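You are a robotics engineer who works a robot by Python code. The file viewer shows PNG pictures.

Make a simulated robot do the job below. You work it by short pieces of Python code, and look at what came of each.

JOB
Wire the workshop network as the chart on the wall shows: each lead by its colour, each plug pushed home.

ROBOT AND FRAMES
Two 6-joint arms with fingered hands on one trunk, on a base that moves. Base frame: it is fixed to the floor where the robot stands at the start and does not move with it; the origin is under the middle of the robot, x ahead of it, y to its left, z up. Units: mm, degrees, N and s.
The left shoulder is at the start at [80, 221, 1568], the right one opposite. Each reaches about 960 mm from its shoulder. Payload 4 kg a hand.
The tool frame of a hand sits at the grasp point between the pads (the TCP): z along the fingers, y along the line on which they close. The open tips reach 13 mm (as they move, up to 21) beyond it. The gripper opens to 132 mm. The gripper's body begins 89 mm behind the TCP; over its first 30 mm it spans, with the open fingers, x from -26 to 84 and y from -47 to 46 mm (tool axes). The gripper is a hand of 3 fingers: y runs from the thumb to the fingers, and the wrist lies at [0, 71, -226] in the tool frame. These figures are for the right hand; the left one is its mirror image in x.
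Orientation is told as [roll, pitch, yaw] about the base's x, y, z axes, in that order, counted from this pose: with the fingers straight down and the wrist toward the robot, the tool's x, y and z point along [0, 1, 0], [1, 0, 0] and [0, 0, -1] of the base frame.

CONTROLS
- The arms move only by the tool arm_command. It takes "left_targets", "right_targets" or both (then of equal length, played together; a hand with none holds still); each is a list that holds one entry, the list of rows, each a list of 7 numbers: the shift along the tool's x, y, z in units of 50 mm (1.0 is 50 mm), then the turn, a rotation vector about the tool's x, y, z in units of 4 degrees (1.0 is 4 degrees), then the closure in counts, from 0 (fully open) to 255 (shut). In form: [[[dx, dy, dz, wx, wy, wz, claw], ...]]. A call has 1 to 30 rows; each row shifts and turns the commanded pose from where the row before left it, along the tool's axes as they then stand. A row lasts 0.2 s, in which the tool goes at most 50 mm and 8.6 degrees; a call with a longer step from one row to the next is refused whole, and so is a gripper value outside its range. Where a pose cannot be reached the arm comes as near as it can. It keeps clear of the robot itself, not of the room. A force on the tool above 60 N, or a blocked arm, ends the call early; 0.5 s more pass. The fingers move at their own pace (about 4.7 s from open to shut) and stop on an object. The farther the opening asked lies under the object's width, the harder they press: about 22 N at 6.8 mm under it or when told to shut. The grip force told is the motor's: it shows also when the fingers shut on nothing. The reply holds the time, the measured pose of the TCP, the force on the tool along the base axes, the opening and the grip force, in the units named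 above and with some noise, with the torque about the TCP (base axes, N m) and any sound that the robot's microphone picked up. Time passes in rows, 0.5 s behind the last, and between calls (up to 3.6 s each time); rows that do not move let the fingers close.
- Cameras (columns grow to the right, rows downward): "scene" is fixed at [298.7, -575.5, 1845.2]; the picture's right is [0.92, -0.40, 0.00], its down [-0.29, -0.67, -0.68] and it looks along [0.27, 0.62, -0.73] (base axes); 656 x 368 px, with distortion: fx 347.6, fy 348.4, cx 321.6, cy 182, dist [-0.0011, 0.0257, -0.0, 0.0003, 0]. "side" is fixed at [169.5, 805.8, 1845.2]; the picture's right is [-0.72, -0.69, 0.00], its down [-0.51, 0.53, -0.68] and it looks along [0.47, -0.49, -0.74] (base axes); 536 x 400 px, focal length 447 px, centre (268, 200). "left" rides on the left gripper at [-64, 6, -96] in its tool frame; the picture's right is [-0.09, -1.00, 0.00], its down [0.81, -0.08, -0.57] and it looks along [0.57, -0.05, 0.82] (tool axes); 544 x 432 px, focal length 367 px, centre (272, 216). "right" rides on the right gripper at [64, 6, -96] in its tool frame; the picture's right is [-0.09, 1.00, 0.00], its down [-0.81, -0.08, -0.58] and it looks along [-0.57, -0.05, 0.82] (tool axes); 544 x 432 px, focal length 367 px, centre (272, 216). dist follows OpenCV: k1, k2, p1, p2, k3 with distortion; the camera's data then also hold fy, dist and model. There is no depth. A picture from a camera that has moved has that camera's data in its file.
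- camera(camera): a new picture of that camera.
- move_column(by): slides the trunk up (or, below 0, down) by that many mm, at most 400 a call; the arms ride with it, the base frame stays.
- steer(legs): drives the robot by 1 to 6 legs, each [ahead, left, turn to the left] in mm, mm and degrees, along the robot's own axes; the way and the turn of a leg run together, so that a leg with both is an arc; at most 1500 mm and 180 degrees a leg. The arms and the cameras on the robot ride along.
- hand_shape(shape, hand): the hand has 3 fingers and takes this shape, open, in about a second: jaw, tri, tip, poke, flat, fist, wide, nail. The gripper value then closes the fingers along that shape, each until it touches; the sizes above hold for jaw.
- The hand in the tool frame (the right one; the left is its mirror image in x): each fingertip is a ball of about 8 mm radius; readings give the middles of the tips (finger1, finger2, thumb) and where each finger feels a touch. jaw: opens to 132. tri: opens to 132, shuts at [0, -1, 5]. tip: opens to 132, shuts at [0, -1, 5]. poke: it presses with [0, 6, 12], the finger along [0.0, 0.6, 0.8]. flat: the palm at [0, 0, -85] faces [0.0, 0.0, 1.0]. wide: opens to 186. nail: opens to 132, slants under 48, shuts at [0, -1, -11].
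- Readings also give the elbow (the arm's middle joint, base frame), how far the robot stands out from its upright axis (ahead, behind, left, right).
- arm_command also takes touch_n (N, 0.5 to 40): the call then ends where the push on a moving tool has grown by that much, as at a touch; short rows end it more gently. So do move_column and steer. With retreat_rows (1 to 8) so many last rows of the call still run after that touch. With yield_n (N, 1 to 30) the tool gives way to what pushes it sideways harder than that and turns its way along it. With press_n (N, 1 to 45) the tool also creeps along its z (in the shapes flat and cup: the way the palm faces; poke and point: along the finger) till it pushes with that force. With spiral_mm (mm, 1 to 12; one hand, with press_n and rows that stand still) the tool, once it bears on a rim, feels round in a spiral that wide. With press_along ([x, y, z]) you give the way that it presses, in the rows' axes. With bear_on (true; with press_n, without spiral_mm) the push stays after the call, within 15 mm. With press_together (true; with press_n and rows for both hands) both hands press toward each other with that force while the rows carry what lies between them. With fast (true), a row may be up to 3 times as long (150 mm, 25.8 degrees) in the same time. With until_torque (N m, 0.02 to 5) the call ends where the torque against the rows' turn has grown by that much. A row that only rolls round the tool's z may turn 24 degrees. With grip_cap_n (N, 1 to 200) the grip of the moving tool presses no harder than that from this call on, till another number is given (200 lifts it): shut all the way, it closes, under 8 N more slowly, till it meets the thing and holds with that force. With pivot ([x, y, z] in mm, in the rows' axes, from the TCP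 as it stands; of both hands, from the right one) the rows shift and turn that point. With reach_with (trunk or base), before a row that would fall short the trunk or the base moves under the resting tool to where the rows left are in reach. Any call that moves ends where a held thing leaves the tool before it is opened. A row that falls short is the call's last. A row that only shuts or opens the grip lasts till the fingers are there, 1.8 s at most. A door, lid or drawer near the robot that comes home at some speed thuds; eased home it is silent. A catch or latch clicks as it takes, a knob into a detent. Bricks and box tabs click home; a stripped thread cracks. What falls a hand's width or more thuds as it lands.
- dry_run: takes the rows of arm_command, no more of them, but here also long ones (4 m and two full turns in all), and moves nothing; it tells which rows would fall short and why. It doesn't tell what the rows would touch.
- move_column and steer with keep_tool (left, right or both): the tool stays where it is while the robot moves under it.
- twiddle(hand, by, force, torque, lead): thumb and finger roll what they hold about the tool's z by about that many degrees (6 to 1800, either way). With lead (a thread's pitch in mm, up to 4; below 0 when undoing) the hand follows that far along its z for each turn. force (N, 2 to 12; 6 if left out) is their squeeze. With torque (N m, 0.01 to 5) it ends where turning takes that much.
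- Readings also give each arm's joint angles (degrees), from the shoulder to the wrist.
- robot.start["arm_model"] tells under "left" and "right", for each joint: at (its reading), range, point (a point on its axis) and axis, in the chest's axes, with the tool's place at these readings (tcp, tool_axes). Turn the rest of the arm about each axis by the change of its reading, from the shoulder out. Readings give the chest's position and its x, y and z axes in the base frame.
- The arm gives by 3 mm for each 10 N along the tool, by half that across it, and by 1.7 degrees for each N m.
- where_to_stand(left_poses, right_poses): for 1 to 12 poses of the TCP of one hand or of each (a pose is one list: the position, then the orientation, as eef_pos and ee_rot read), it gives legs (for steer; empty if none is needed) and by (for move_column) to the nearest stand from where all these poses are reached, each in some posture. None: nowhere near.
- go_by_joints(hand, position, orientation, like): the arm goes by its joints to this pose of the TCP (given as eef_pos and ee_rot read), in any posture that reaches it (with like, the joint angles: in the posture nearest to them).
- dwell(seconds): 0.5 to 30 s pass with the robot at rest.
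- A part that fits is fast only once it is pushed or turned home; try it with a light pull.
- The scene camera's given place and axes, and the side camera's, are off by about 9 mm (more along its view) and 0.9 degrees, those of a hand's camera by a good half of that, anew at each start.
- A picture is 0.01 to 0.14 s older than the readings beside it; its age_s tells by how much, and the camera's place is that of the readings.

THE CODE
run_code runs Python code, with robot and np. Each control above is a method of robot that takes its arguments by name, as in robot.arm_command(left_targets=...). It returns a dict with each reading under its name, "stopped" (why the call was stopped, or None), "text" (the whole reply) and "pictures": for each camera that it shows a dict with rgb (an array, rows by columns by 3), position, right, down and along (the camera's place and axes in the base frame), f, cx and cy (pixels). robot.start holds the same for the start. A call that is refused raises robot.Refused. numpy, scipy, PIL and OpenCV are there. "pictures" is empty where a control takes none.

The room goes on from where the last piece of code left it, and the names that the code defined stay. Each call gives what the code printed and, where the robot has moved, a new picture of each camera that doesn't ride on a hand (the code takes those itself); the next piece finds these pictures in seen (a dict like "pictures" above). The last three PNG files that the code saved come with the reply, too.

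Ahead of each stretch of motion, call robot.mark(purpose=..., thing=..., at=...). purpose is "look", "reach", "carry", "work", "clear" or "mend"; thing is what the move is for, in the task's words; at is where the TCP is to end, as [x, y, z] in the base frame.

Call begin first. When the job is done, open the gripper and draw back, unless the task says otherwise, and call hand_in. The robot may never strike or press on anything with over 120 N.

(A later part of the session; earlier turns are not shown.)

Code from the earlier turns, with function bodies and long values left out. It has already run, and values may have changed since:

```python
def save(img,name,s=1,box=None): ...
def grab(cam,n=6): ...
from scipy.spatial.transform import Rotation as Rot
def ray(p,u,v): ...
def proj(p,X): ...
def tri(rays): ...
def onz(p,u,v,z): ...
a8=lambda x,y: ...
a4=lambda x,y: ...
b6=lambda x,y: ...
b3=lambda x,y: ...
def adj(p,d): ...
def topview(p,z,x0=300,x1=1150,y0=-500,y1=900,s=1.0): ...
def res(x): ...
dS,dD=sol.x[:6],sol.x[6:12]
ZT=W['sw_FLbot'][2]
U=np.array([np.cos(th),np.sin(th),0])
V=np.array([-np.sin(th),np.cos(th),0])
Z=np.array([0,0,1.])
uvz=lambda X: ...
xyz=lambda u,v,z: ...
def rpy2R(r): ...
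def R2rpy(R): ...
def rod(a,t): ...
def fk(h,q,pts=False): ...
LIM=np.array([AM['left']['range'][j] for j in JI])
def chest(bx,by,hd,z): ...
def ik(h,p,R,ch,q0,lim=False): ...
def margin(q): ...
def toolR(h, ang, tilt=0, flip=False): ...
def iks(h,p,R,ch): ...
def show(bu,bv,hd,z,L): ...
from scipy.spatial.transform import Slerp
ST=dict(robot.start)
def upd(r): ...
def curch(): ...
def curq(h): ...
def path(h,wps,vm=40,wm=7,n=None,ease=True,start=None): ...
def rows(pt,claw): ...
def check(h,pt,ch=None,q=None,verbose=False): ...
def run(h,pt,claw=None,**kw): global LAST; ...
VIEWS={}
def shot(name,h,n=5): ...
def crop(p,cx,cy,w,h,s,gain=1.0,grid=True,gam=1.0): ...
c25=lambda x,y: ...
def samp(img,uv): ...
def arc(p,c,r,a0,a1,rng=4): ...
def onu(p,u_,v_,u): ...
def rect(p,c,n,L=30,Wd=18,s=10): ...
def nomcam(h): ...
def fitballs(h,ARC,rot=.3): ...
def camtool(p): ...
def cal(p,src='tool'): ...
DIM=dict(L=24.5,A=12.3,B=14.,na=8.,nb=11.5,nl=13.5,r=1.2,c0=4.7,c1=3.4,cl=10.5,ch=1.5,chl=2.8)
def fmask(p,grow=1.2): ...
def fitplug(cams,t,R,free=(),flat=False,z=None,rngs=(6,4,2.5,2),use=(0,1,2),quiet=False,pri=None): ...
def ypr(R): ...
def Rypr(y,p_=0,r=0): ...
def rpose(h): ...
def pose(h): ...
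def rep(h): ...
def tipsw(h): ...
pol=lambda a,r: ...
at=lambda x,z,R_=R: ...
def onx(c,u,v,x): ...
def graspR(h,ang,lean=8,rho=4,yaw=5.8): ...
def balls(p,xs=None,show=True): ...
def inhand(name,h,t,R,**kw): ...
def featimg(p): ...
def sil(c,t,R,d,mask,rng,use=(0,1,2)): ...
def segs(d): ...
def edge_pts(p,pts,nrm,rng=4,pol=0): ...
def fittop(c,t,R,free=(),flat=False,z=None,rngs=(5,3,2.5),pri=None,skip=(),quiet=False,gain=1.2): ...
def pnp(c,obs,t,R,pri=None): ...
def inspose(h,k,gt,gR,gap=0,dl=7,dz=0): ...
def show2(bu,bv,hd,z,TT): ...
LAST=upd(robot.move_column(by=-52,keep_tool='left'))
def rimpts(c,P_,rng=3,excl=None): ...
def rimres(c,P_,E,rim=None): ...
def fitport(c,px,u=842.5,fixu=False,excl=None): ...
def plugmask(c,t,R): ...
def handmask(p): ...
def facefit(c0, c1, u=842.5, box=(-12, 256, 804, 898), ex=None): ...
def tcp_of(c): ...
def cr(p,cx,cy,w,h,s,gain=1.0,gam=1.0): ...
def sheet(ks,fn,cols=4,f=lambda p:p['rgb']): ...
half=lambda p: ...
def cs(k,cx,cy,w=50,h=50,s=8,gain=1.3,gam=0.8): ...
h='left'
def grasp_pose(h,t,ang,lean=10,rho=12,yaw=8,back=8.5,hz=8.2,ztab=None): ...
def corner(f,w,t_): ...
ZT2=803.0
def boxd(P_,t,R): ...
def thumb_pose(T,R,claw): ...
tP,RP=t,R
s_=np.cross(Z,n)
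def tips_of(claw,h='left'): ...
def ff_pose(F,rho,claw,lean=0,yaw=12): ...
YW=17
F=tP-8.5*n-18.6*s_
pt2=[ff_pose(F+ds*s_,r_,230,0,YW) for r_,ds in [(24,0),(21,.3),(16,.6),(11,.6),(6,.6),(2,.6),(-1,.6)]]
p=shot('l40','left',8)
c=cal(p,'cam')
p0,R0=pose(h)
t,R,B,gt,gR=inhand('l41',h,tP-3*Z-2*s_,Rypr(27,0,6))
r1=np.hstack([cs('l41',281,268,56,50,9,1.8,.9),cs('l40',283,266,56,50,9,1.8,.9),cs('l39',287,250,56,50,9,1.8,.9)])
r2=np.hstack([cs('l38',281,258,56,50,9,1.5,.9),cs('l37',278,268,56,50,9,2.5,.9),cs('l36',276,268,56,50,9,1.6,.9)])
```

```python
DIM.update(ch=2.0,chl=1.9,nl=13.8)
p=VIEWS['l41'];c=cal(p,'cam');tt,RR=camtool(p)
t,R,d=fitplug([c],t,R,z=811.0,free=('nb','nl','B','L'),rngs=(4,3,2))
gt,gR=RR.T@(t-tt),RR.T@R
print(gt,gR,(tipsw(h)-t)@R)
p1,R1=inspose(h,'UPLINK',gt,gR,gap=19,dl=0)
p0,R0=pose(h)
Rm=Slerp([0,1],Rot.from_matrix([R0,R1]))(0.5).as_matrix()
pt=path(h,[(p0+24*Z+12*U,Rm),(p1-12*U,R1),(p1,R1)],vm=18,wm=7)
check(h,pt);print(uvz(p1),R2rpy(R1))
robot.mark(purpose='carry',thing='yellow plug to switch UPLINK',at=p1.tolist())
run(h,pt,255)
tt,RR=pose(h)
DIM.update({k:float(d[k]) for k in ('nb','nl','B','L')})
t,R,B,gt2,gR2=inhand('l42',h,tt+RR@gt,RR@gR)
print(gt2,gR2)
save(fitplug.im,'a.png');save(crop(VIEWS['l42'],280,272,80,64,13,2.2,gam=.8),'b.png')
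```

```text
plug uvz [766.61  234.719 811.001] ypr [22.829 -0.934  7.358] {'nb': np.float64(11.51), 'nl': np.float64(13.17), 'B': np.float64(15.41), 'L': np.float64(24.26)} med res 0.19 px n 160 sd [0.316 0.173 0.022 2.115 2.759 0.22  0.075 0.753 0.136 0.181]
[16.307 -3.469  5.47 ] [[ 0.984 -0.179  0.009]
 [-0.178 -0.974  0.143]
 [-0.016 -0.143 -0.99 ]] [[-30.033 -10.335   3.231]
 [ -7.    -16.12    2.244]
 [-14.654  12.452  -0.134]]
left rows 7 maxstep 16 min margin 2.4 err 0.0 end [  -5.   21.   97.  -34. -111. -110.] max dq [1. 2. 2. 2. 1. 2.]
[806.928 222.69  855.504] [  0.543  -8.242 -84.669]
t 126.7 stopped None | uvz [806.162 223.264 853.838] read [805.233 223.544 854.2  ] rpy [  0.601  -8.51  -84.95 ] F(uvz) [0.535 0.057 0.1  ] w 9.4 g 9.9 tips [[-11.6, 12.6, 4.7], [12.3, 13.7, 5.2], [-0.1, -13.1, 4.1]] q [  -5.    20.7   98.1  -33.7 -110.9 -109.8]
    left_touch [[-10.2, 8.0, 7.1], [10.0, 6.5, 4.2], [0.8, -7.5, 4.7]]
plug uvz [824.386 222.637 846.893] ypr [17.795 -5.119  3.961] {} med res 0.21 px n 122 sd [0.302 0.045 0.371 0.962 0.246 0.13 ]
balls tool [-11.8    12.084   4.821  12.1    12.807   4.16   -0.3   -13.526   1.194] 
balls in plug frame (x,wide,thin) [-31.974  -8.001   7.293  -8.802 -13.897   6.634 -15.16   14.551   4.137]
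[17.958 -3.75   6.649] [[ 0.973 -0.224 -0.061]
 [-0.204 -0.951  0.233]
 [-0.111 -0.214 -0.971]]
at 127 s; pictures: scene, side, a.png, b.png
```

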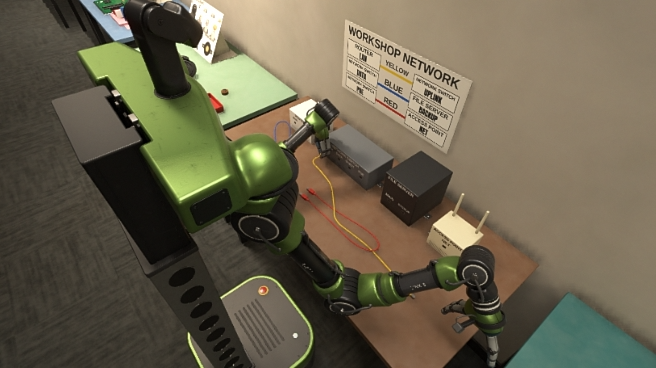

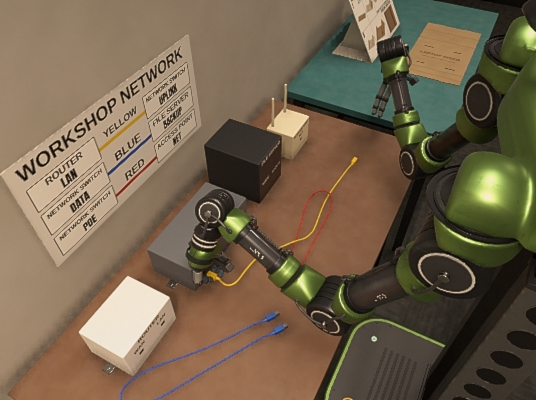

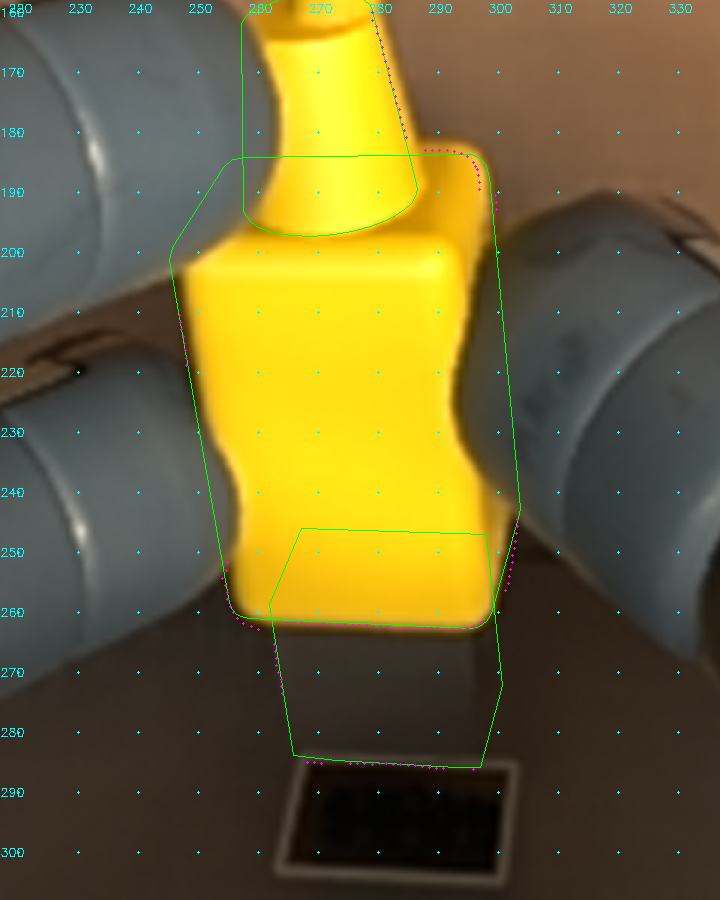

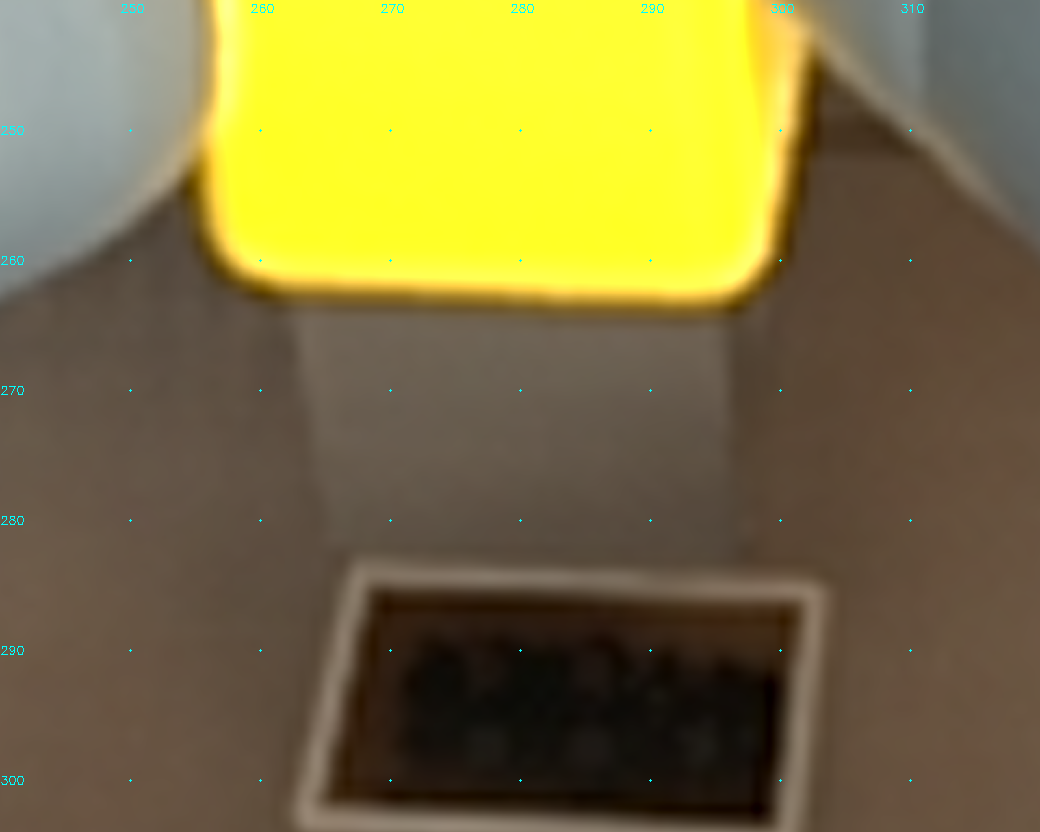

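```python
p=VIEWS['l42'];c=cal(p,'cam');tt,RR=camtool(p)
Pf=fitport(c,(284,294.5));Pp=fitport(c,(284,294.5),fixu=True)
# nose corners from l41 (same grip, good contrast)
c41=VIEWS['l41']
def line(p,a,b,rng=2.5,n=14,pol=0):
    q=np.linspace(a,b,n).astype(float);e=q[-1]-q[0];nr=np.array([e[1],-e[0]])/np.linalg.norm(e)
    f,g=edge_pts(p,q,np.tile(nr,(n,1)),rng,pol);m=f.mean(0);v=np.linalg.svd(f-m)[2][0];return m,v
def isect(l1,l2):
    k=np.linalg.solve(np.c_[l1[1],-l2[1]],l2[0]-l1[0]);return l1[0]+k[0]*l1[1]
lf=line(c41,(268,281.8),(294,283.2));ll=line(c41,(262.8,265),(265,279));lr=line(c41,(295.6,266),(296.6,280),1.5)
a_,b_=isect(lf,ll),isect(lf,lr);print(a_,b_,ll,lr)
print('shift 41->42',line(c41,(262,262),(293,263))[0],line(p,(262,262),(293,263))[0])
prof=p['f32'][284:306,274:298].sum(2).mean(1);print(np.round(prof));print(np.round((p['f32'][284:306,274:298,0]-p['f32'][284:306,274:298,2]).mean(1)))
P0=uvz(Pp)
for g in (4.5,5,5.5,6,6.5):
    A_=uvz(onu(c,*a_,842.5-g));B2=uvz(onu(c,*b_,842.5-g))
    m=(A_+B2)/2
    print(g,'width %.2f twist %.1f'%(B2[1]-A_[1],np.degrees(np.arctan2(B2[2]-A_[2],B2[1]-A_[1]))),'off v,z',np.round([m[1]-P0[1],m[2]-3.95-P0[2]],2),'mirror px',proj(c,xyz(842.5+g,m[1],m[2]-7.9)),proj(c,xyz(842.5+g,A_[1],m[2]-4)))
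print(uvz(tt+RR@gt),uvz(tt+RR@(gt+gR@[11.3,0,0])))
```

```text
port [842.175 222.709 849.64 ] px [283.494 294.057]  [12, 12, 12, 12] res 0.06
port [842.5   222.645 849.338] px [283.495 294.064] [13.766  9.788] [12, 12, 12, 12] res 0.05
[265.469 282.218] [297.763 283.786] (array([263.773, 272.02 ]), array([0.164, 0.986])) (array([296.456, 272.975]), array([0.12 , 0.993]))
shift 41->42 [277.514 262.057] [277.505 262.357]
[116.  86.  36.  27.  27.  21.  15.  11.  10.   9.   8.   9.  13.  14.  14.  14.  15.  13.  36. 110. 133.  82.]
[14. 14. 13. 12. 10.  8.  6.  4.  3.  2.  2.  2.  2.  3.  3.  4.  5.  7. 10. 13. 14. 13.]
4.5 width 12.16 twist 0.8 off v,z [-0.55 -5.2 ] mirror px [285.876 285.069] [269.529 291.546]
5 width 12.10 twist 0.8 off v,z [-0.44 -4.7 ] mirror px [286.086 286.863] [269.804 293.375]
5.5 width 12.04 twist 0.8 off v,z [-0.34 -4.2 ] mirror px [286.298 288.66 ] [270.08  295.208]
6 width 11.98 twist 0.8 off v,z [-0.23 -3.7 ] mirror px [286.509 290.461] [270.356 297.044]
6.5 width 11.91 twist 0.8 off v,z [-0.12 -3.2 ] mirror px [286.721 292.265] [270.633 298.884]
[822.732 222.841 848.084] [834.032 222.787 848.086]
at 127 s; pictures: none, as the robot has not moved
```

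```python
g=5.9
N0=(onu(c,*a_,842.5-g)+onu(c,*b_,842.5-g))/2-3.95*Z   # nose edge centre
gn=RR.T@(N0-tt);print('nose in tool',gn)
R1=rod(U,np.radians(-0.8))@RR
def at_nose(du,dv=0,dz=0,R=None):
    R=R1 if R is None else R
    return Pp+du*U+dv*V+dz*Z-R@gn,R
pt=[(tt,RR),at_nose(-5.3,0,-1.6),at_nose(-4.2)]+[at_nose(x) for x in np.arange(-3,9.1,1.2)]
robot.mark(purpose='work',thing='yellow plug into switch UPLINK',at=pt[-1][0].tolist())
run(h,pt,255,touch_n=4)
p=shot('l43','left',8);c=cal(p,'cam');tt,RR=camtool(p);print('nose edge',uvz(tt+RR@gn-Pp))
save(crop(p,280,262,80,64,13,2.2,gam=.8),'b.png');save(p['rgb'],'a.png',2)
```

```text
nose in tool [29.994 -5.947  7.818]
t 129.1 stopped stopped in row 10 (left hand): the force on the tool changed by as much as was asked; the commanded pose now lies on the row's line, as far along as the tool got | uvz [816.167 223.136 857.05 ] read [815.139 222.94  856.5  ] rpy [  0.707  -9.122 -84.896] F(uvz) [-0.003  0.728 -0.9  ] w 9.8 g 9.7 tips [[-11.6, 12.6, 4.7], [12.5, 12.4, 5.0], [-0.1, -13.1, 4.1]] q [  -4.6   22.1   96.6  -32.9 -110.8 -109.7]
    left_touch [[-9.7, 8.4, 6.9], [9.3, 7.0, 3.3], [0.8, -7.4, 5.0]]
    stopped in row 10 (left hand) the force on the tool changed by as much as was asked; the commanded pose now lies on the row's line, as far along as the tool got
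nose edge [ 4.106 -0.43  -0.584]
at 129 s; pictures: scene, side, b.png, a.png
```

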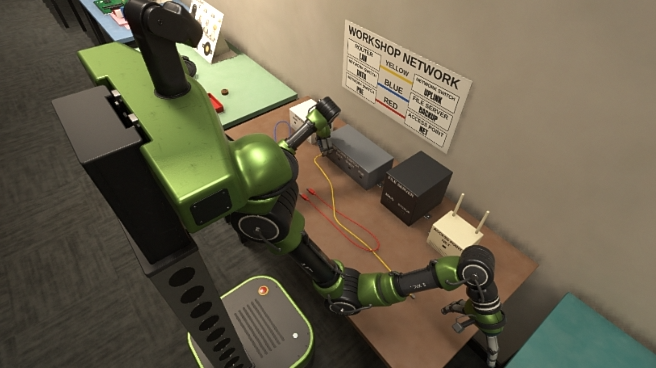

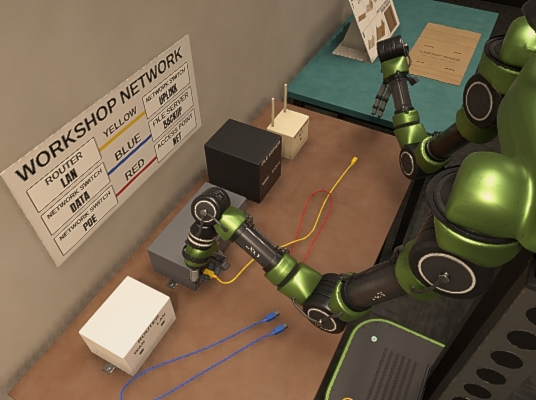

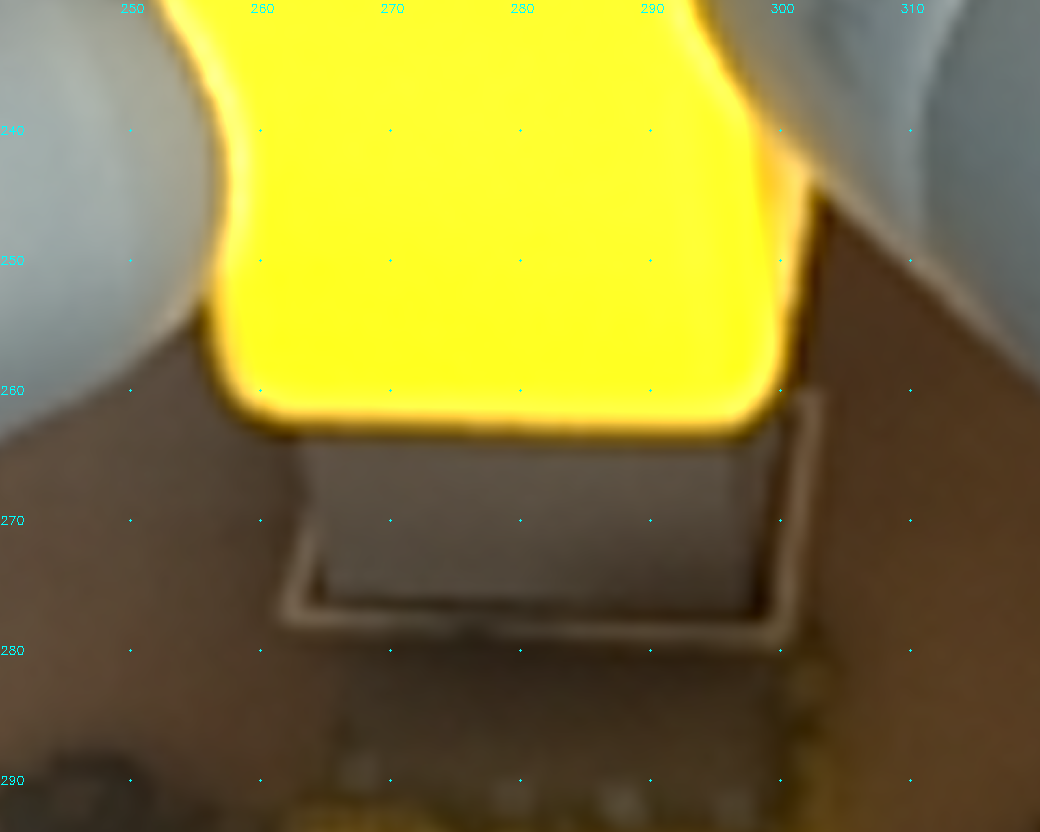

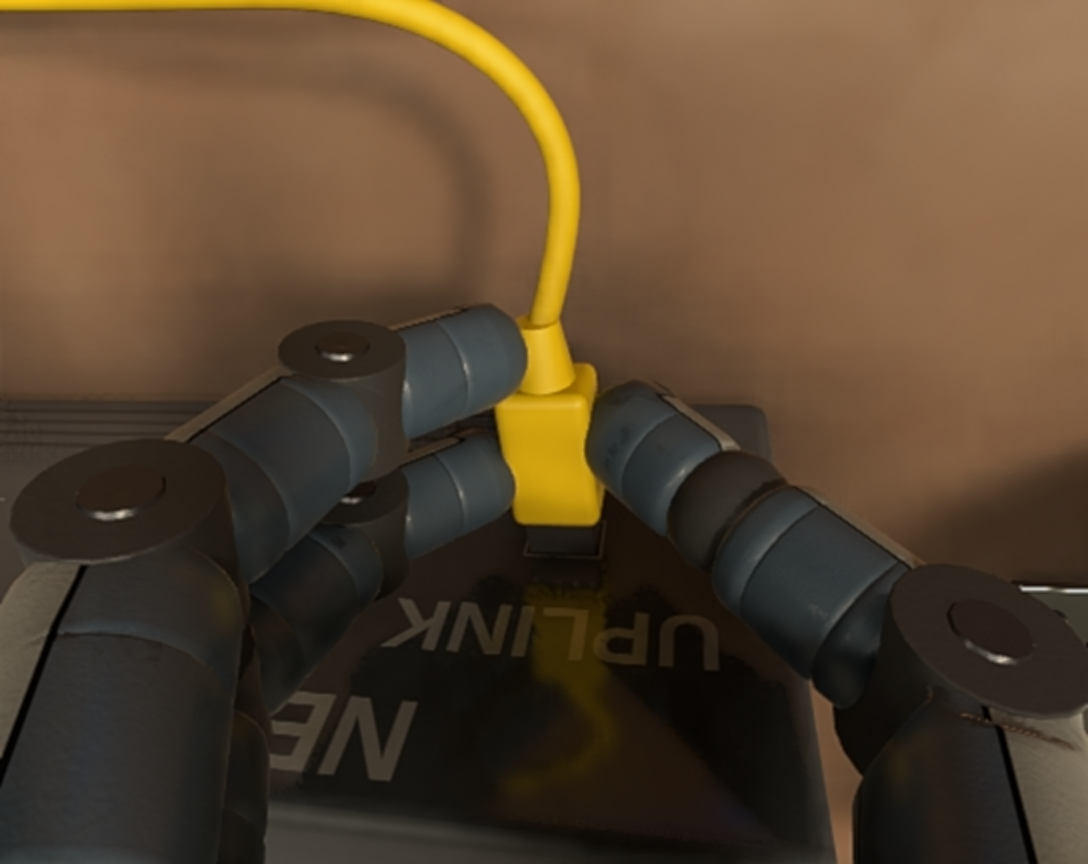

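```python
p0,R0=pose(h)
pt=[(p0,R0),(p0,R0)]+[(p0+x*U,R0) for x in np.arange(1.2,9.7,1.2)]
run(h,pt,255,touch_n=24,grip_cap_n=18)
print(LAST['text'])
p=shot('l44','left',8);c=cal(p,'cam');tt,RR=camtool(p);print('nose edge',uvz(tt+RR@gn-Pp))
save(crop(p,280,262,80,64,13,2.2,gam=.8),'b.png');save(p['rgb'],'a.png',2)
```

```text
t 131.2 stopped None | uvz [820.646 223.008 857.443] read [819.919 222.947 856.7  ] rpy [  0.235  -9.247 -84.851] F(uvz) [-12.036   0.786  -0.4  ] w 10.1 g 18.4 tips [[-11.6, 12.6, 4.7], [12.5, 12.4, 5.0], [0.0, -11.5, 2.7]] q [  -4.5   23.2   94.6  -32.7 -110.5 -109.6]
    left_touch [[-9.9, 7.9, 6.0], [9.9, 6.9, 4.0], [1.0, -7.6, 4.3]]
time: 131.2
left_eef_pos: [729.0, 436.5, 856.7]
left_ee_rot: [0.3, -9.2, -84.9]
left_contact_force: [-11.8, -2.5, -0.4]
left_wrist_torque: [-0.06, 0.07, 0.0]
left_width: 10.1
left_gripper_force: 18.4
left_shape: tip
left_fingertips: [[-11.6, 12.6, 4.7], [12.5, 12.4, 5.0], [0.0, -11.5, 2.7]]
left_touch: [[-9.9, 7.9, 6.0], [9.9, 6.9, 4.0], [1.0, -7.6, 4.3]]
left_joint angles: [-4.5, 23.2, 0.0, 94.6, -32.7, -110.5, -109.6]
left_elbow: [416.5, 339.9, 965.1]
right_eef_pos: [759.9, -420.6, 933.5]
right_ee_rot: [-0.1, 0.1, 95.7]
right_contact_force: [-0.5, 0.2, -0.4]
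right_wrist_torque: [-0.01, -0.02, -0.01]
right_width: 131.9
right_gripper_force: 0.0
right_shape: jaw
right_fingertips: [[12.4, 73.8, 4.9], [-12.9, 74.0, 4.3], [0.2, -75.5, 4.4]]
right_joint angles: [46.0, 22.2, 0.0, 109.3, -32.1, -102.9, -141.4]
right_elbow: [506.9, -209.9, 961.6]
left joints allow a turn about the tool's z of: [70.0, -10.0]
trunk travel left (down, up): [-548.0, 292.0]
robot x, y, heading: [219.1, 71.1, 15.4]
stands out: [635.0, 290.0, 297.0, 708.0]
chest position: [220.1, 71.6, 1294.6]
chest axes: [[0.9627, 0.2706, -0.0008], [-0.2706, 0.9627, 0.0008], [0.001, -0.0006, 1.0]]
nose edge [ 8.513 -0.58  -0.445]
at 131 s; pictures: scene, side, b.png, a.png
```

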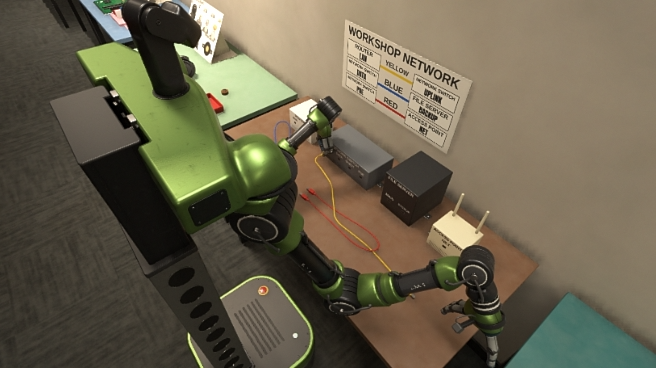

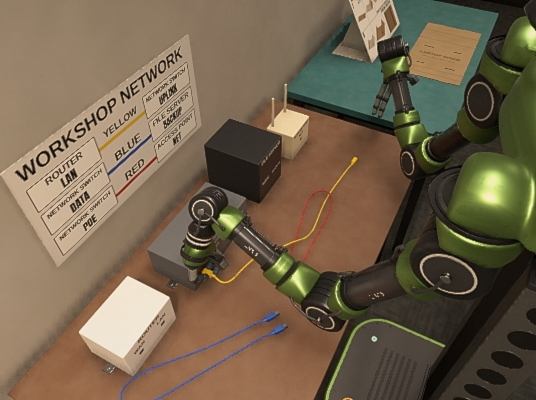

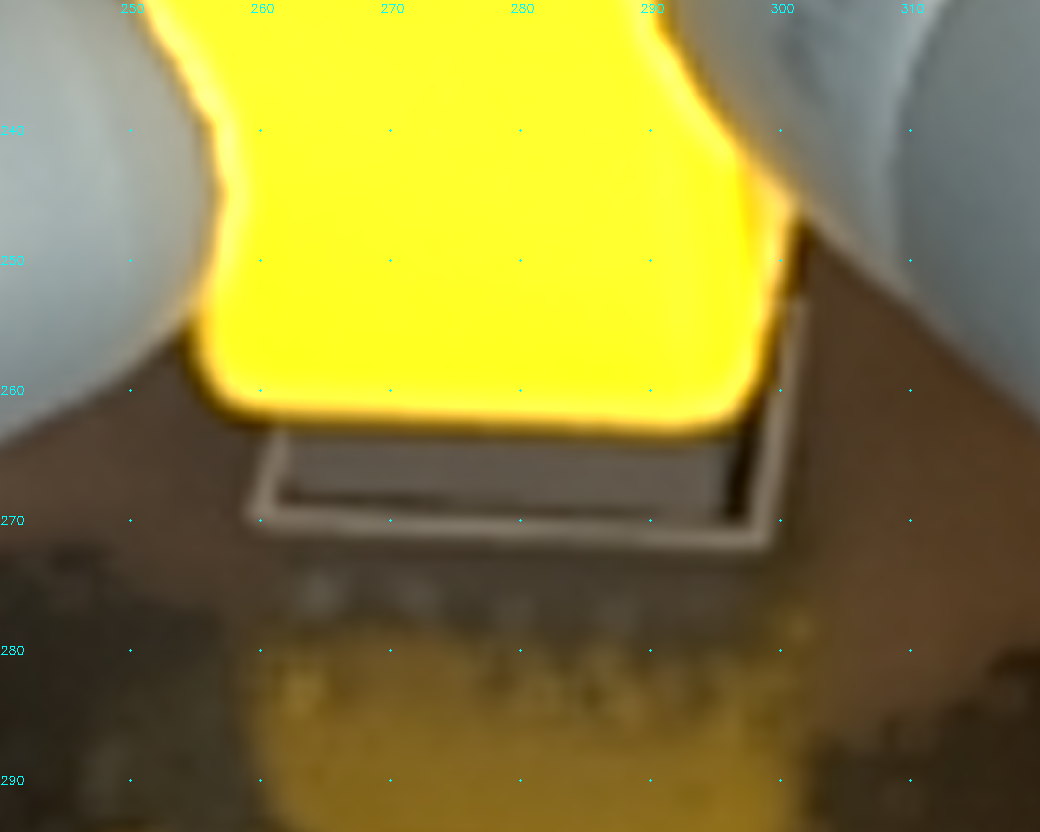

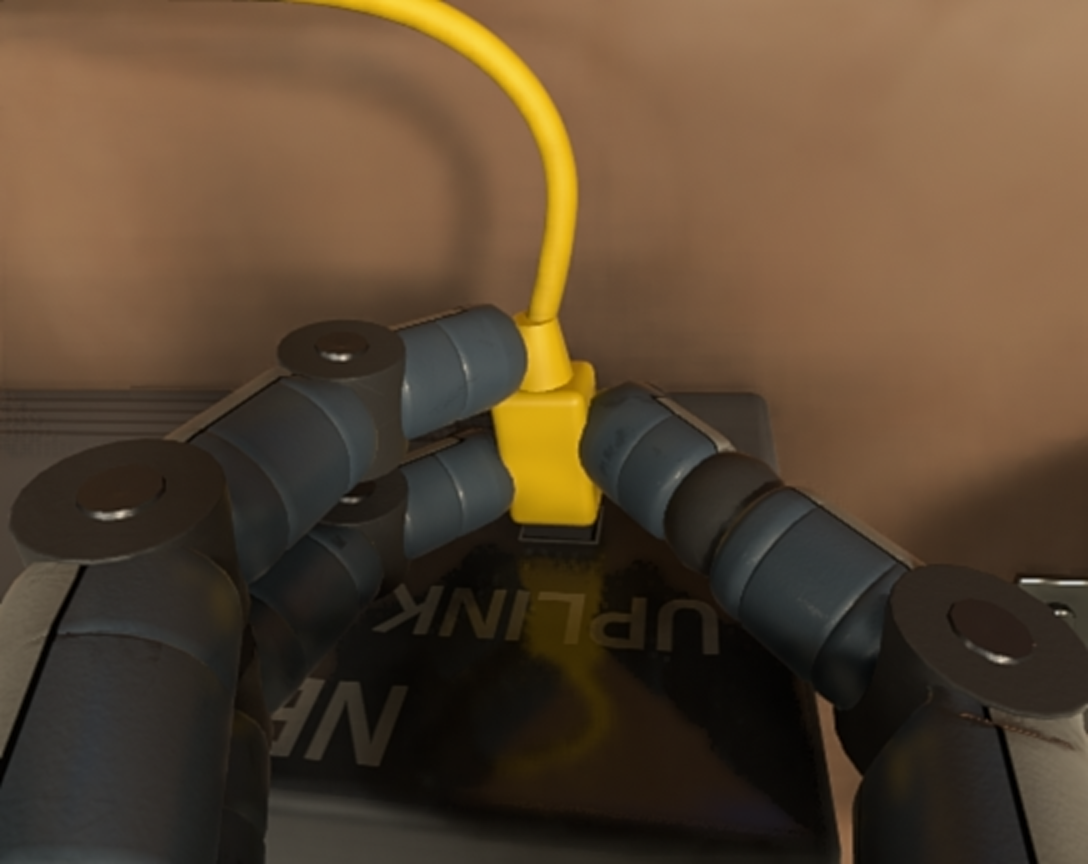

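```python
p0,R0=pose(h)
pt=[(p0,R0)]+[(p0+x*U,R0) for x in np.arange(1.5,10.6,1.5)]
run(h,pt,255,touch_n=15)
p=shot('l45','left',8);c=cal(p,'cam');tt,RR=camtool(p);print('nose edge',uvz(tt+RR@gn-Pp),ST['chest position'])
save(crop(p,280,262,80,64,13,2.2,gam=.8),'b.png');save(p['rgb'],'a.png',2)
```

```text
t 133.4 stopped stopped in row 7 (left hand): the force on the tool changed by as much as was asked; the commanded pose now lies on the row's line, as far along as the tool got | uvz [824.997 221.837 856.449] read [824.829 224.891 857.2  ] rpy [ -0.266  -9.584 -85.05 ] F(uvz) [-10.445   1.274   2.4  ] w 10.5 g 18.5 tips [[-11.6, 12.6, 4.7], [11.5, 11.9, 5.2], [0.0, -11.5, 2.7]] q [  -4.3   24.    93.4  -32.4 -110.4 -109.9]
    left_touch [[-8.9, 9.5, 6.3], [10.1, 6.8, 4.2], [0.5, -5.7, 3.8]]
    heard snap
    stopped in row 7 (left hand) the force on the tool changed by as much as was asked; the commanded pose now lies on the row's line, as far along as the tool got
nose edge [12.776 -1.937 -1.726] [221.2, 72.0, 1293.8]
at 133 s; pictures: scene, side, b.png, a.png
```

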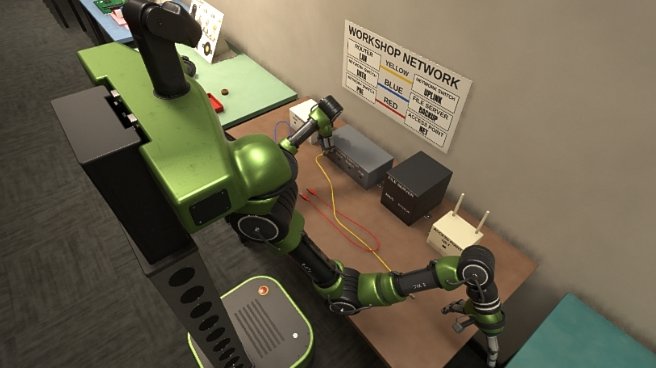

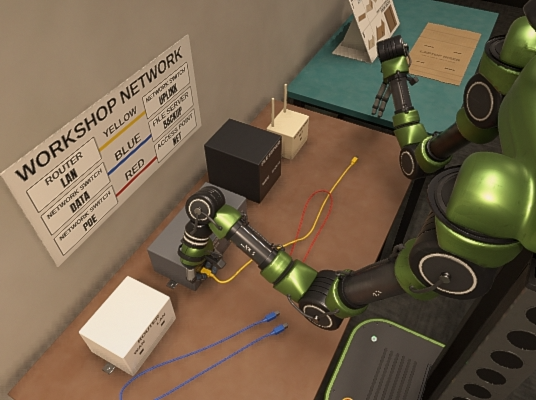

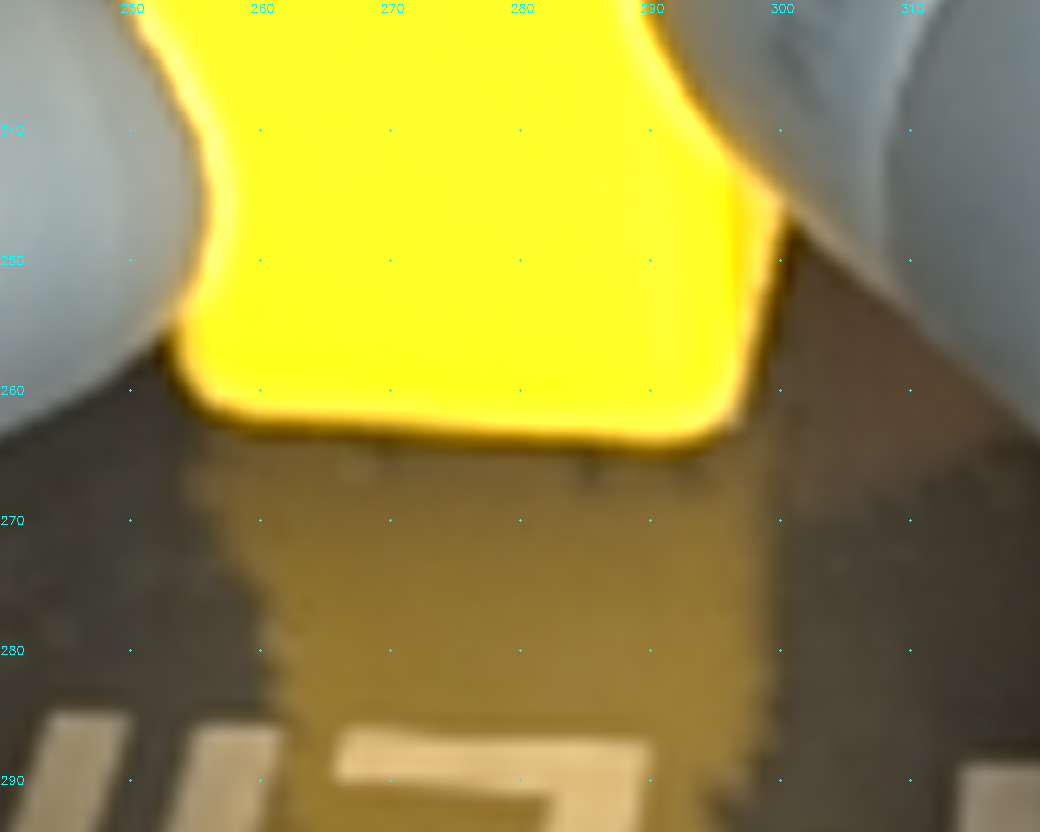

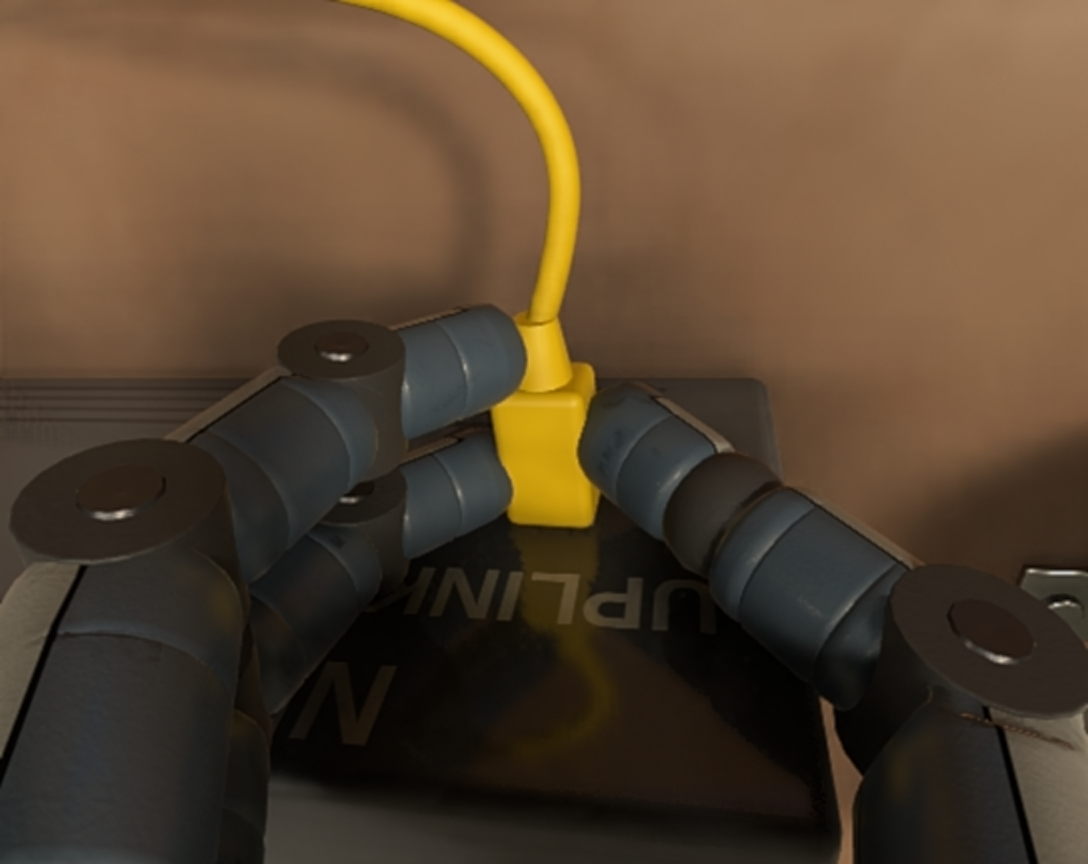

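```python
print(LIM)
S2=grab('scene',8);D2=grab('side',8)
a=topview(adj(S2,dS),ZT+6);b=topview(adj(D2,dD),ZT+6)
save(a,'a.png');save(b,'b.png')
```

```text
[[-107.  107.]
 [ -66.  124.]
 [   2.  147.]
 [-164.  164.]
 [-115.  115.]
 [-172.  172.]]
at 133 s; pictures: a.png, b.png
```

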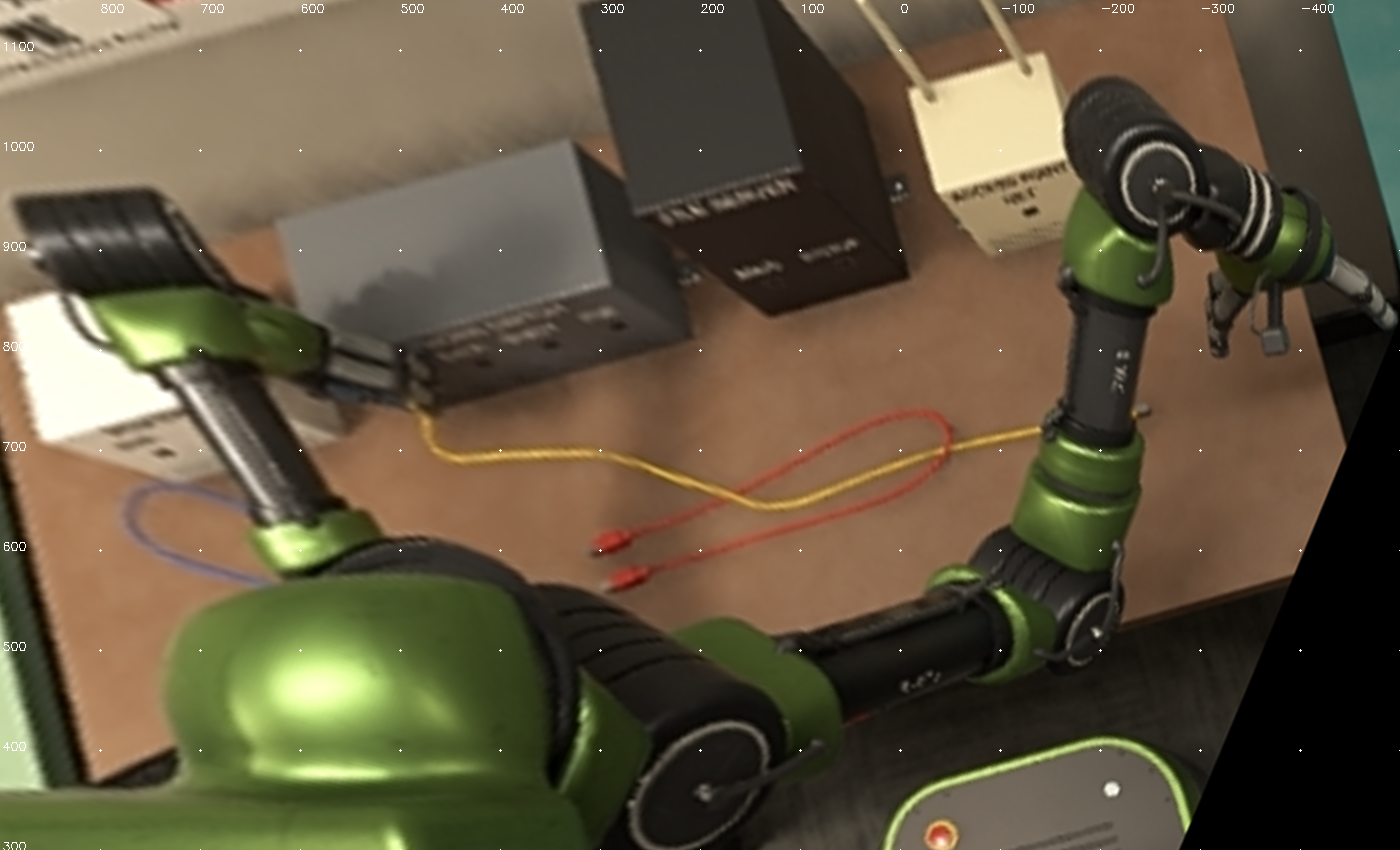

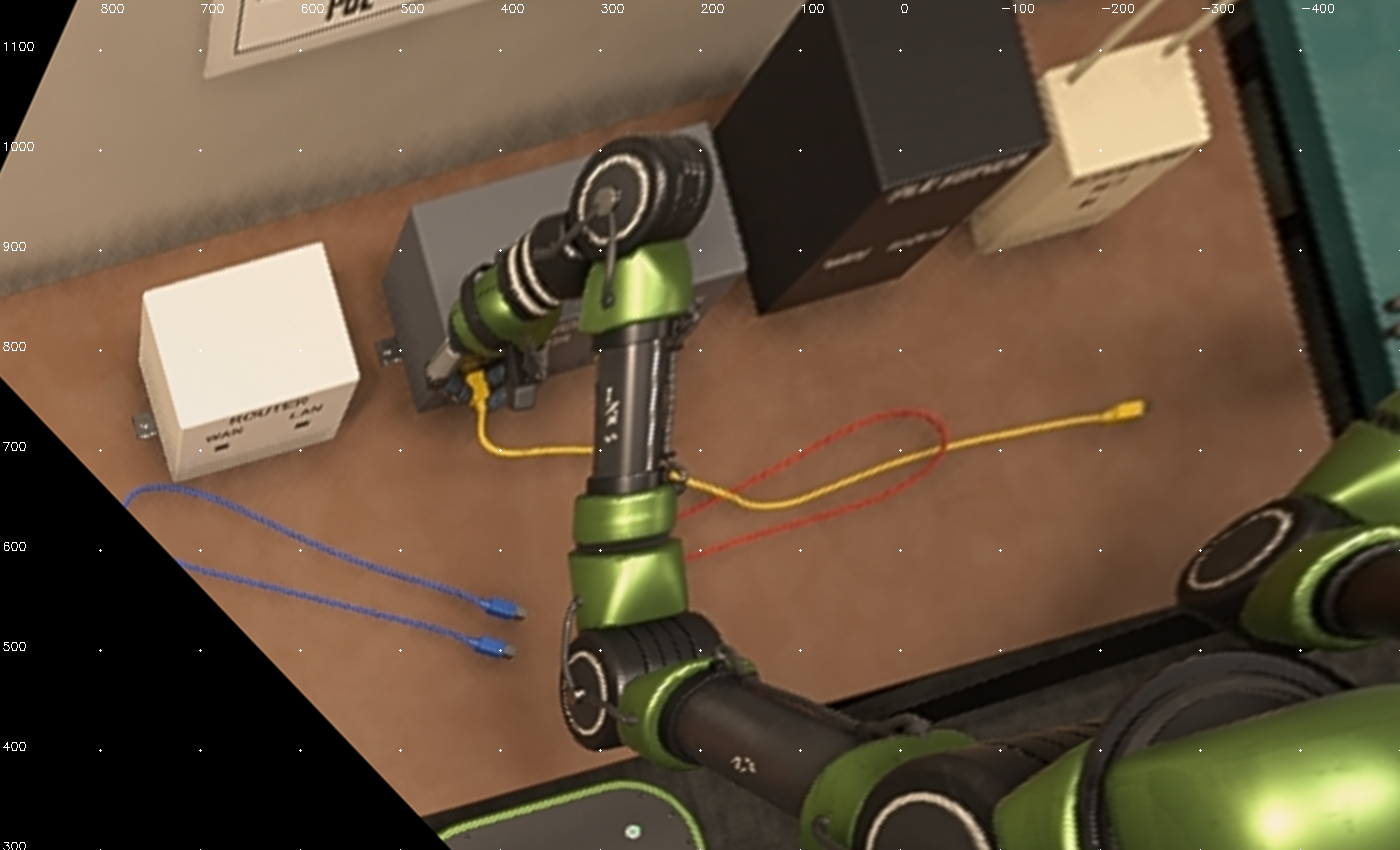

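```python
import time
def sim2d(Tp,Fp,N=200,seed=0,steps=6000,err=0.7,par=None,close=True):
    rs=np.random.RandomState(seed)
    mt=rs.uniform(.25,1.0,N);mf=rs.uniform(.6,1.1,N);kt=rs.uniform(1,6,N);e=rs.randn(N,2)*err;kp=rs.uniform(1.5,3,N)
    if par: mt,mf,kt=[np.full(N,x) for x in par]
    a,b=6.3,7.8
    X=np.tile([-a,b],(N,1)).astype(float);th=np.zeros(N)  # th>0: top goes to +s
    ft=np.zeros((2,N));fc=np.zeros((4,N));cor=np.array([[a,-b],[-a,-b],[a,b],[-a,b]])
    ts=np.linspace(0,1,len(Tp));hist=[];fmax=np.zeros(N);dX=np.zeros((N,2));dth=np.zeros(N);prev=None;sq=np.zeros(N)
    tot=steps+(3000 if close else 0)
    for k in range(tot):
        u=min(k/steps,1);B=[np.array([np.interp(u,ts,P_[:,0]),np.interp(u,ts,P_[:,1])])+e for P_ in(Tp,Fp)]
        if k>steps:
            sq+=np.where(fn_[0]<8,.004,0);B[0]=B[0]-np.c_[sq,0*sq];B[1]=B[1]+np.c_[sq,0*sq]
            lift=max(0,k-steps-1800)*.005;B=[x+[0,lift] for x in B]
        if prev is None: prev=B
        c_,s_=np.cos(th),np.sin(th);ex=np.c_[c_,-s_];ey=np.c_[s_,c_]
        Fo=np.c_[-.008*(X[:,0]+a),np.full(N,-.1)];To=-kt*th;fn_=[]
        for i in range(2):
            d=B[i]-X;l=np.c_[(d*ex).sum(1),(d*ey).sum(1)];q=np.clip(l,[-a,-b],[a,b]);r=q[:,:1]*ex+q[:,1:]*ey
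            v=d-r;dist=np.linalg.norm(v,axis=1)+1e-9;nn=v/dist[:,None];tn=np.c_[nn[:,1],-nn[:,0]]
            fn=kp*np.maximum(8-dist,0);rel=(B[i]-prev[i])-(dX+dth[:,None]*np.c_[r[:,1],-r[:,0]]))
            ft[i]=np.clip(ft[i]+4*(rel*tn).sum(1),-mf*fn,mf*fn);f=-fn[:,None]*nn+ft[i][:,None]*tn
            Fo+=f;To+=r[:,1]*f[:,0]-r[:,0]*f[:,1];fn_.append(fn)
        if k<=steps: fmax=np.maximum(fmax,fn_[0])
        for i in range(4):
            r=cor[i,0]*ex+cor[i,1]*ey;fn=8*np.maximum(-(X[:,1]+r[:,1]),0);rel=-(dX[:,0]+dth*r[:,1])
            fc[i]=np.clip(fc[i]+6*rel,-mt*fn,mt*fn);Fo+=np.c_[fc[i],fn];To+=r[:,1]*fc[i]-r[:,0]*fn
        dX=.8*dX+Fo*.02;dth=.8*dth+To*.02/90;X=X+dX;th=th+dth;prev=B
        if k%(steps//10)==0: hist.append(np.degrees(th).copy())
    return dict(th=np.degrees(th),out=(B[0][:,1]+B[1][:,1])/2-X[:,1],hist=np.array(hist),mt=mt,mf=mf,kt=kt,e=e,fmax=fmax)
def mk(Tp,hF,D=31.5):
    Tp=np.array(Tp,float);hF=np.array(hF,float)*np.ones(len(Tp));return Tp,np.c_[Tp[:,0]-np.sqrt(D**2-(Tp[:,1]-hF)**2),hF]
def repo(nm,r):
    print(nm,'ok %.2f'%np.mean((r['th']>72)&(r['th']<105)&(r['out']<5)),'th pct',np.percentile(r['th'],[5,25,50,75,95]).round(0),'before close',np.percentile(r['hist'][10],[5,50,95]).round(0),'out',np.percentile(r['out'],[5,50,95]).round(1),'fmax',np.percentile(r['fmax'],[50,95]).round(1))
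t0_=time.time()
T1=[(0,26),(0,22),(3.2,21.9),(6.7,21.1),(10,19.4),(12.8,16.5),(14.4,12.8),(15,8.7)]
r=sim2d(*mk(T1,[12,8.7,8.7,8.7,8.7,8.7,8.7,8.7]));repo('rho26',r);print(np.percentile(r['hist'],[10,50,90],axis=1).round(0))
r=sim2d(*mk(T1,np.array(T1)[:,1]));repo('rho0',r);print(np.percentile(r['hist'],[10,50,90],axis=1).round(0))
print(time.time()-t0_)
```

```text
Traceback (most recent call last):
  File "code98", line 23
    fn=kp*np.maximum(8-dist,0);rel=(B[i]-prev[i])-(dX+dth[:,None]*np.c_[r[:,1],-r[:,0]]))
                                                                                        ^
SyntaxError: unmatched ')'
at 133 s; pictures: none, as the robot has not moved
```

```python
import time
def sim2d(Tp,Fp,N=200,seed=0,steps=6000,err=0.7,par=None,close=True):
    rs=np.random.RandomState(seed)
    mt=rs.uniform(.25,1.0,N);mf=rs.uniform(.6,1.1,N);kt=rs.uniform(1,6,N);e=rs.randn(N,2)*err;kp=rs.uniform(1.5,3,N)
    if par: mt,mf,kt=[np.full(N,x) for x in par]
    a,b=6.3,7.8
    X=np.tile([-a,b],(N,1)).astype(float);th=np.zeros(N)  # th>0: top goes to +s
    ft=np.zeros((2,N));fc=np.zeros((4,N));cor=np.array([[a,-b],[-a,-b],[a,b],[-a,b]])
    ts=np.linspace(0,1,len(Tp));hist=[];fmax=np.zeros(N);dX=np.zeros((N,2));dth=np.zeros(N);prev=None;sq=np.zeros(N)
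    tot=steps+(3000 if close else 1)
    for k in range(tot):
        u=min(k/steps,1);B=[np.array([np.interp(u,ts,P_[:,0]),np.interp(u,ts,P_[:,1])])+e for P_ in(Tp,Fp)]
        if k>steps:
            sq+=np.where(fn_[0]<8,.004,0);B[0]=B[0]-np.c_[sq,0*sq];B[1]=B[1]+np.c_[sq,0*sq]
            lift=max(0,k-steps-1800)*.005;B=[x+[0,lift] for x in B]
        if prev is None: prev=B
        c_,s_=np.cos(th),np.sin(th);ex=np.c_[c_,-s_];ey=np.c_[s_,c_]
        Fo=np.c_[-.008*(X[:,0]+a),np.full(N,-.1)];To=-kt*th;fn_=[]
        for i in range(2):
            d=B[i]-X;l=np.c_[(d*ex).sum(1),(d*ey).sum(1)];q=np.clip(l,[-a,-b],[a,b]);r=q[:,:1]*ex+q[:,1:]*ey
            v=d-r;dist=np.linalg.norm(v,axis=1)+1e-9;nn=v/dist[:,None];tn=np.c_[nn[:,1],-nn[:,0]]
            fn=kp*np.maximum(8-dist,0);rel=(B[i]-prev[i])-(dX+dth[:,None]*np.c_[r[:,1],-r[:,0]])
            ft[i]=np.clip(ft[i]+4*(rel*tn).sum(1),-mf*fn,mf*fn);f=-fn[:,None]*nn+ft[i][:,None]*tn
            Fo+=f;To+=r[:,1]*f[:,0]-r[:,0]*f[:,1];fn_.append(fn)
        if k<=steps: fmax=np.maximum(fmax,fn_[0])
        for i in range(4):
            r=cor[i,0]*ex+cor[i,1]*ey;fn=8*np.maximum(-(X[:,1]+r[:,1]),0);rel=-(dX[:,0]+dth*r[:,1])
            fc[i]=np.clip(fc[i]+6*rel,-mt*fn,mt*fn);Fo+=np.c_[fc[i],fn];To+=r[:,1]*fc[i]-r[:,0]*fn
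        dX=.8*dX+Fo*.02;dth=.8*dth+To*.02/90;X=X+dX;th=th+dth;prev=B
        if k%(steps//10)==0: hist.append(np.degrees(th).copy())
    return dict(th=np.degrees(th),out=(B[0][:,1]+B[1][:,1])/2-X[:,1],hist=np.array(hist),mt=mt,mf=mf,kt=kt,e=e,fmax=fmax)
def mk(Tp,hF,D=31.5):
    Tp=np.array(Tp,float);hF=np.array(hF,float)*np.ones(len(Tp));return Tp,np.c_[Tp[:,0]-np.sqrt(D**2-(Tp[:,1]-hF)**2),hF]
def repo(nm,r):
    print(nm,'ok %.2f'%np.mean((r['th']>72)&(r['th']<105)&(r['out']<5)),'th pct',np.percentile(r['th'],[5,25,50,75,95]).round(0),'before close',np.percentile(r['hist'][10],[5,50,95]).round(0),'out',np.percentile(r['out'],[5,50,95]).round(1),'fmax',np.percentile(r['fmax'],[50,95]).round(1))
t0_=time.time()
T1=[(0,26),(0,22),(3.2,21.9),(6.7,21.1),(10,19.4),(12.8,16.5),(14.4,12.8),(15,8.7)]
r=sim2d(*mk(T1,[12,8.7,8.7,8.7,8.7,8.7,8.7,8.7]));repo('rho26',r);print(np.percentile(r['hist'],[10,50,90],axis=1).round(0))
r=sim2d(*mk(T1,np.array(T1)[:,1]));repo('rho0',r);print(np.percentile(r['hist'],[10,50,90],axis=1).round(0))
print(time.time()-t0_)
```

```text
rho26 ok 0.97 th pct [79. 82. 84. 86. 90.] before close [81. 84. 90.] out [0.6 1.8 2.9] fmax [ 6.4 10.4]
[[ 0.  0.  4. 13. 22. 31. 40. 50. 60. 76. 81. 81. 80. 80. 80.]
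 [ 0.  0.  5. 13. 22. 31. 41. 51. 71. 79. 84. 84. 84. 84. 84.]
 [ 0.  1.  5. 13. 23. 32. 51. 66. 76. 83. 89. 89. 89. 89. 89.]]
rho0 ok 0.68 th pct [-0. -0. 82. 85. 90.] before close [-0. 82. 90.] out [-0.   1.5  2.8] fmax [ 6.4 10.4]
[[ 0.  0.  4. 13. 22. 31. 40. 26.  3.  0.  0. -0. -0. -0. -0.]
 [ 0.  0.  5. 13. 22. 31. 41. 51. 60. 79. 82. 82. 82. 82. 82.]
 [ 0.  1.  5. 13. 23. 32. 52. 61. 74. 84. 88. 88. 88. 88. 87.]]
5.597087860107422
at 133 s; pictures: none, as the robot has not moved
```

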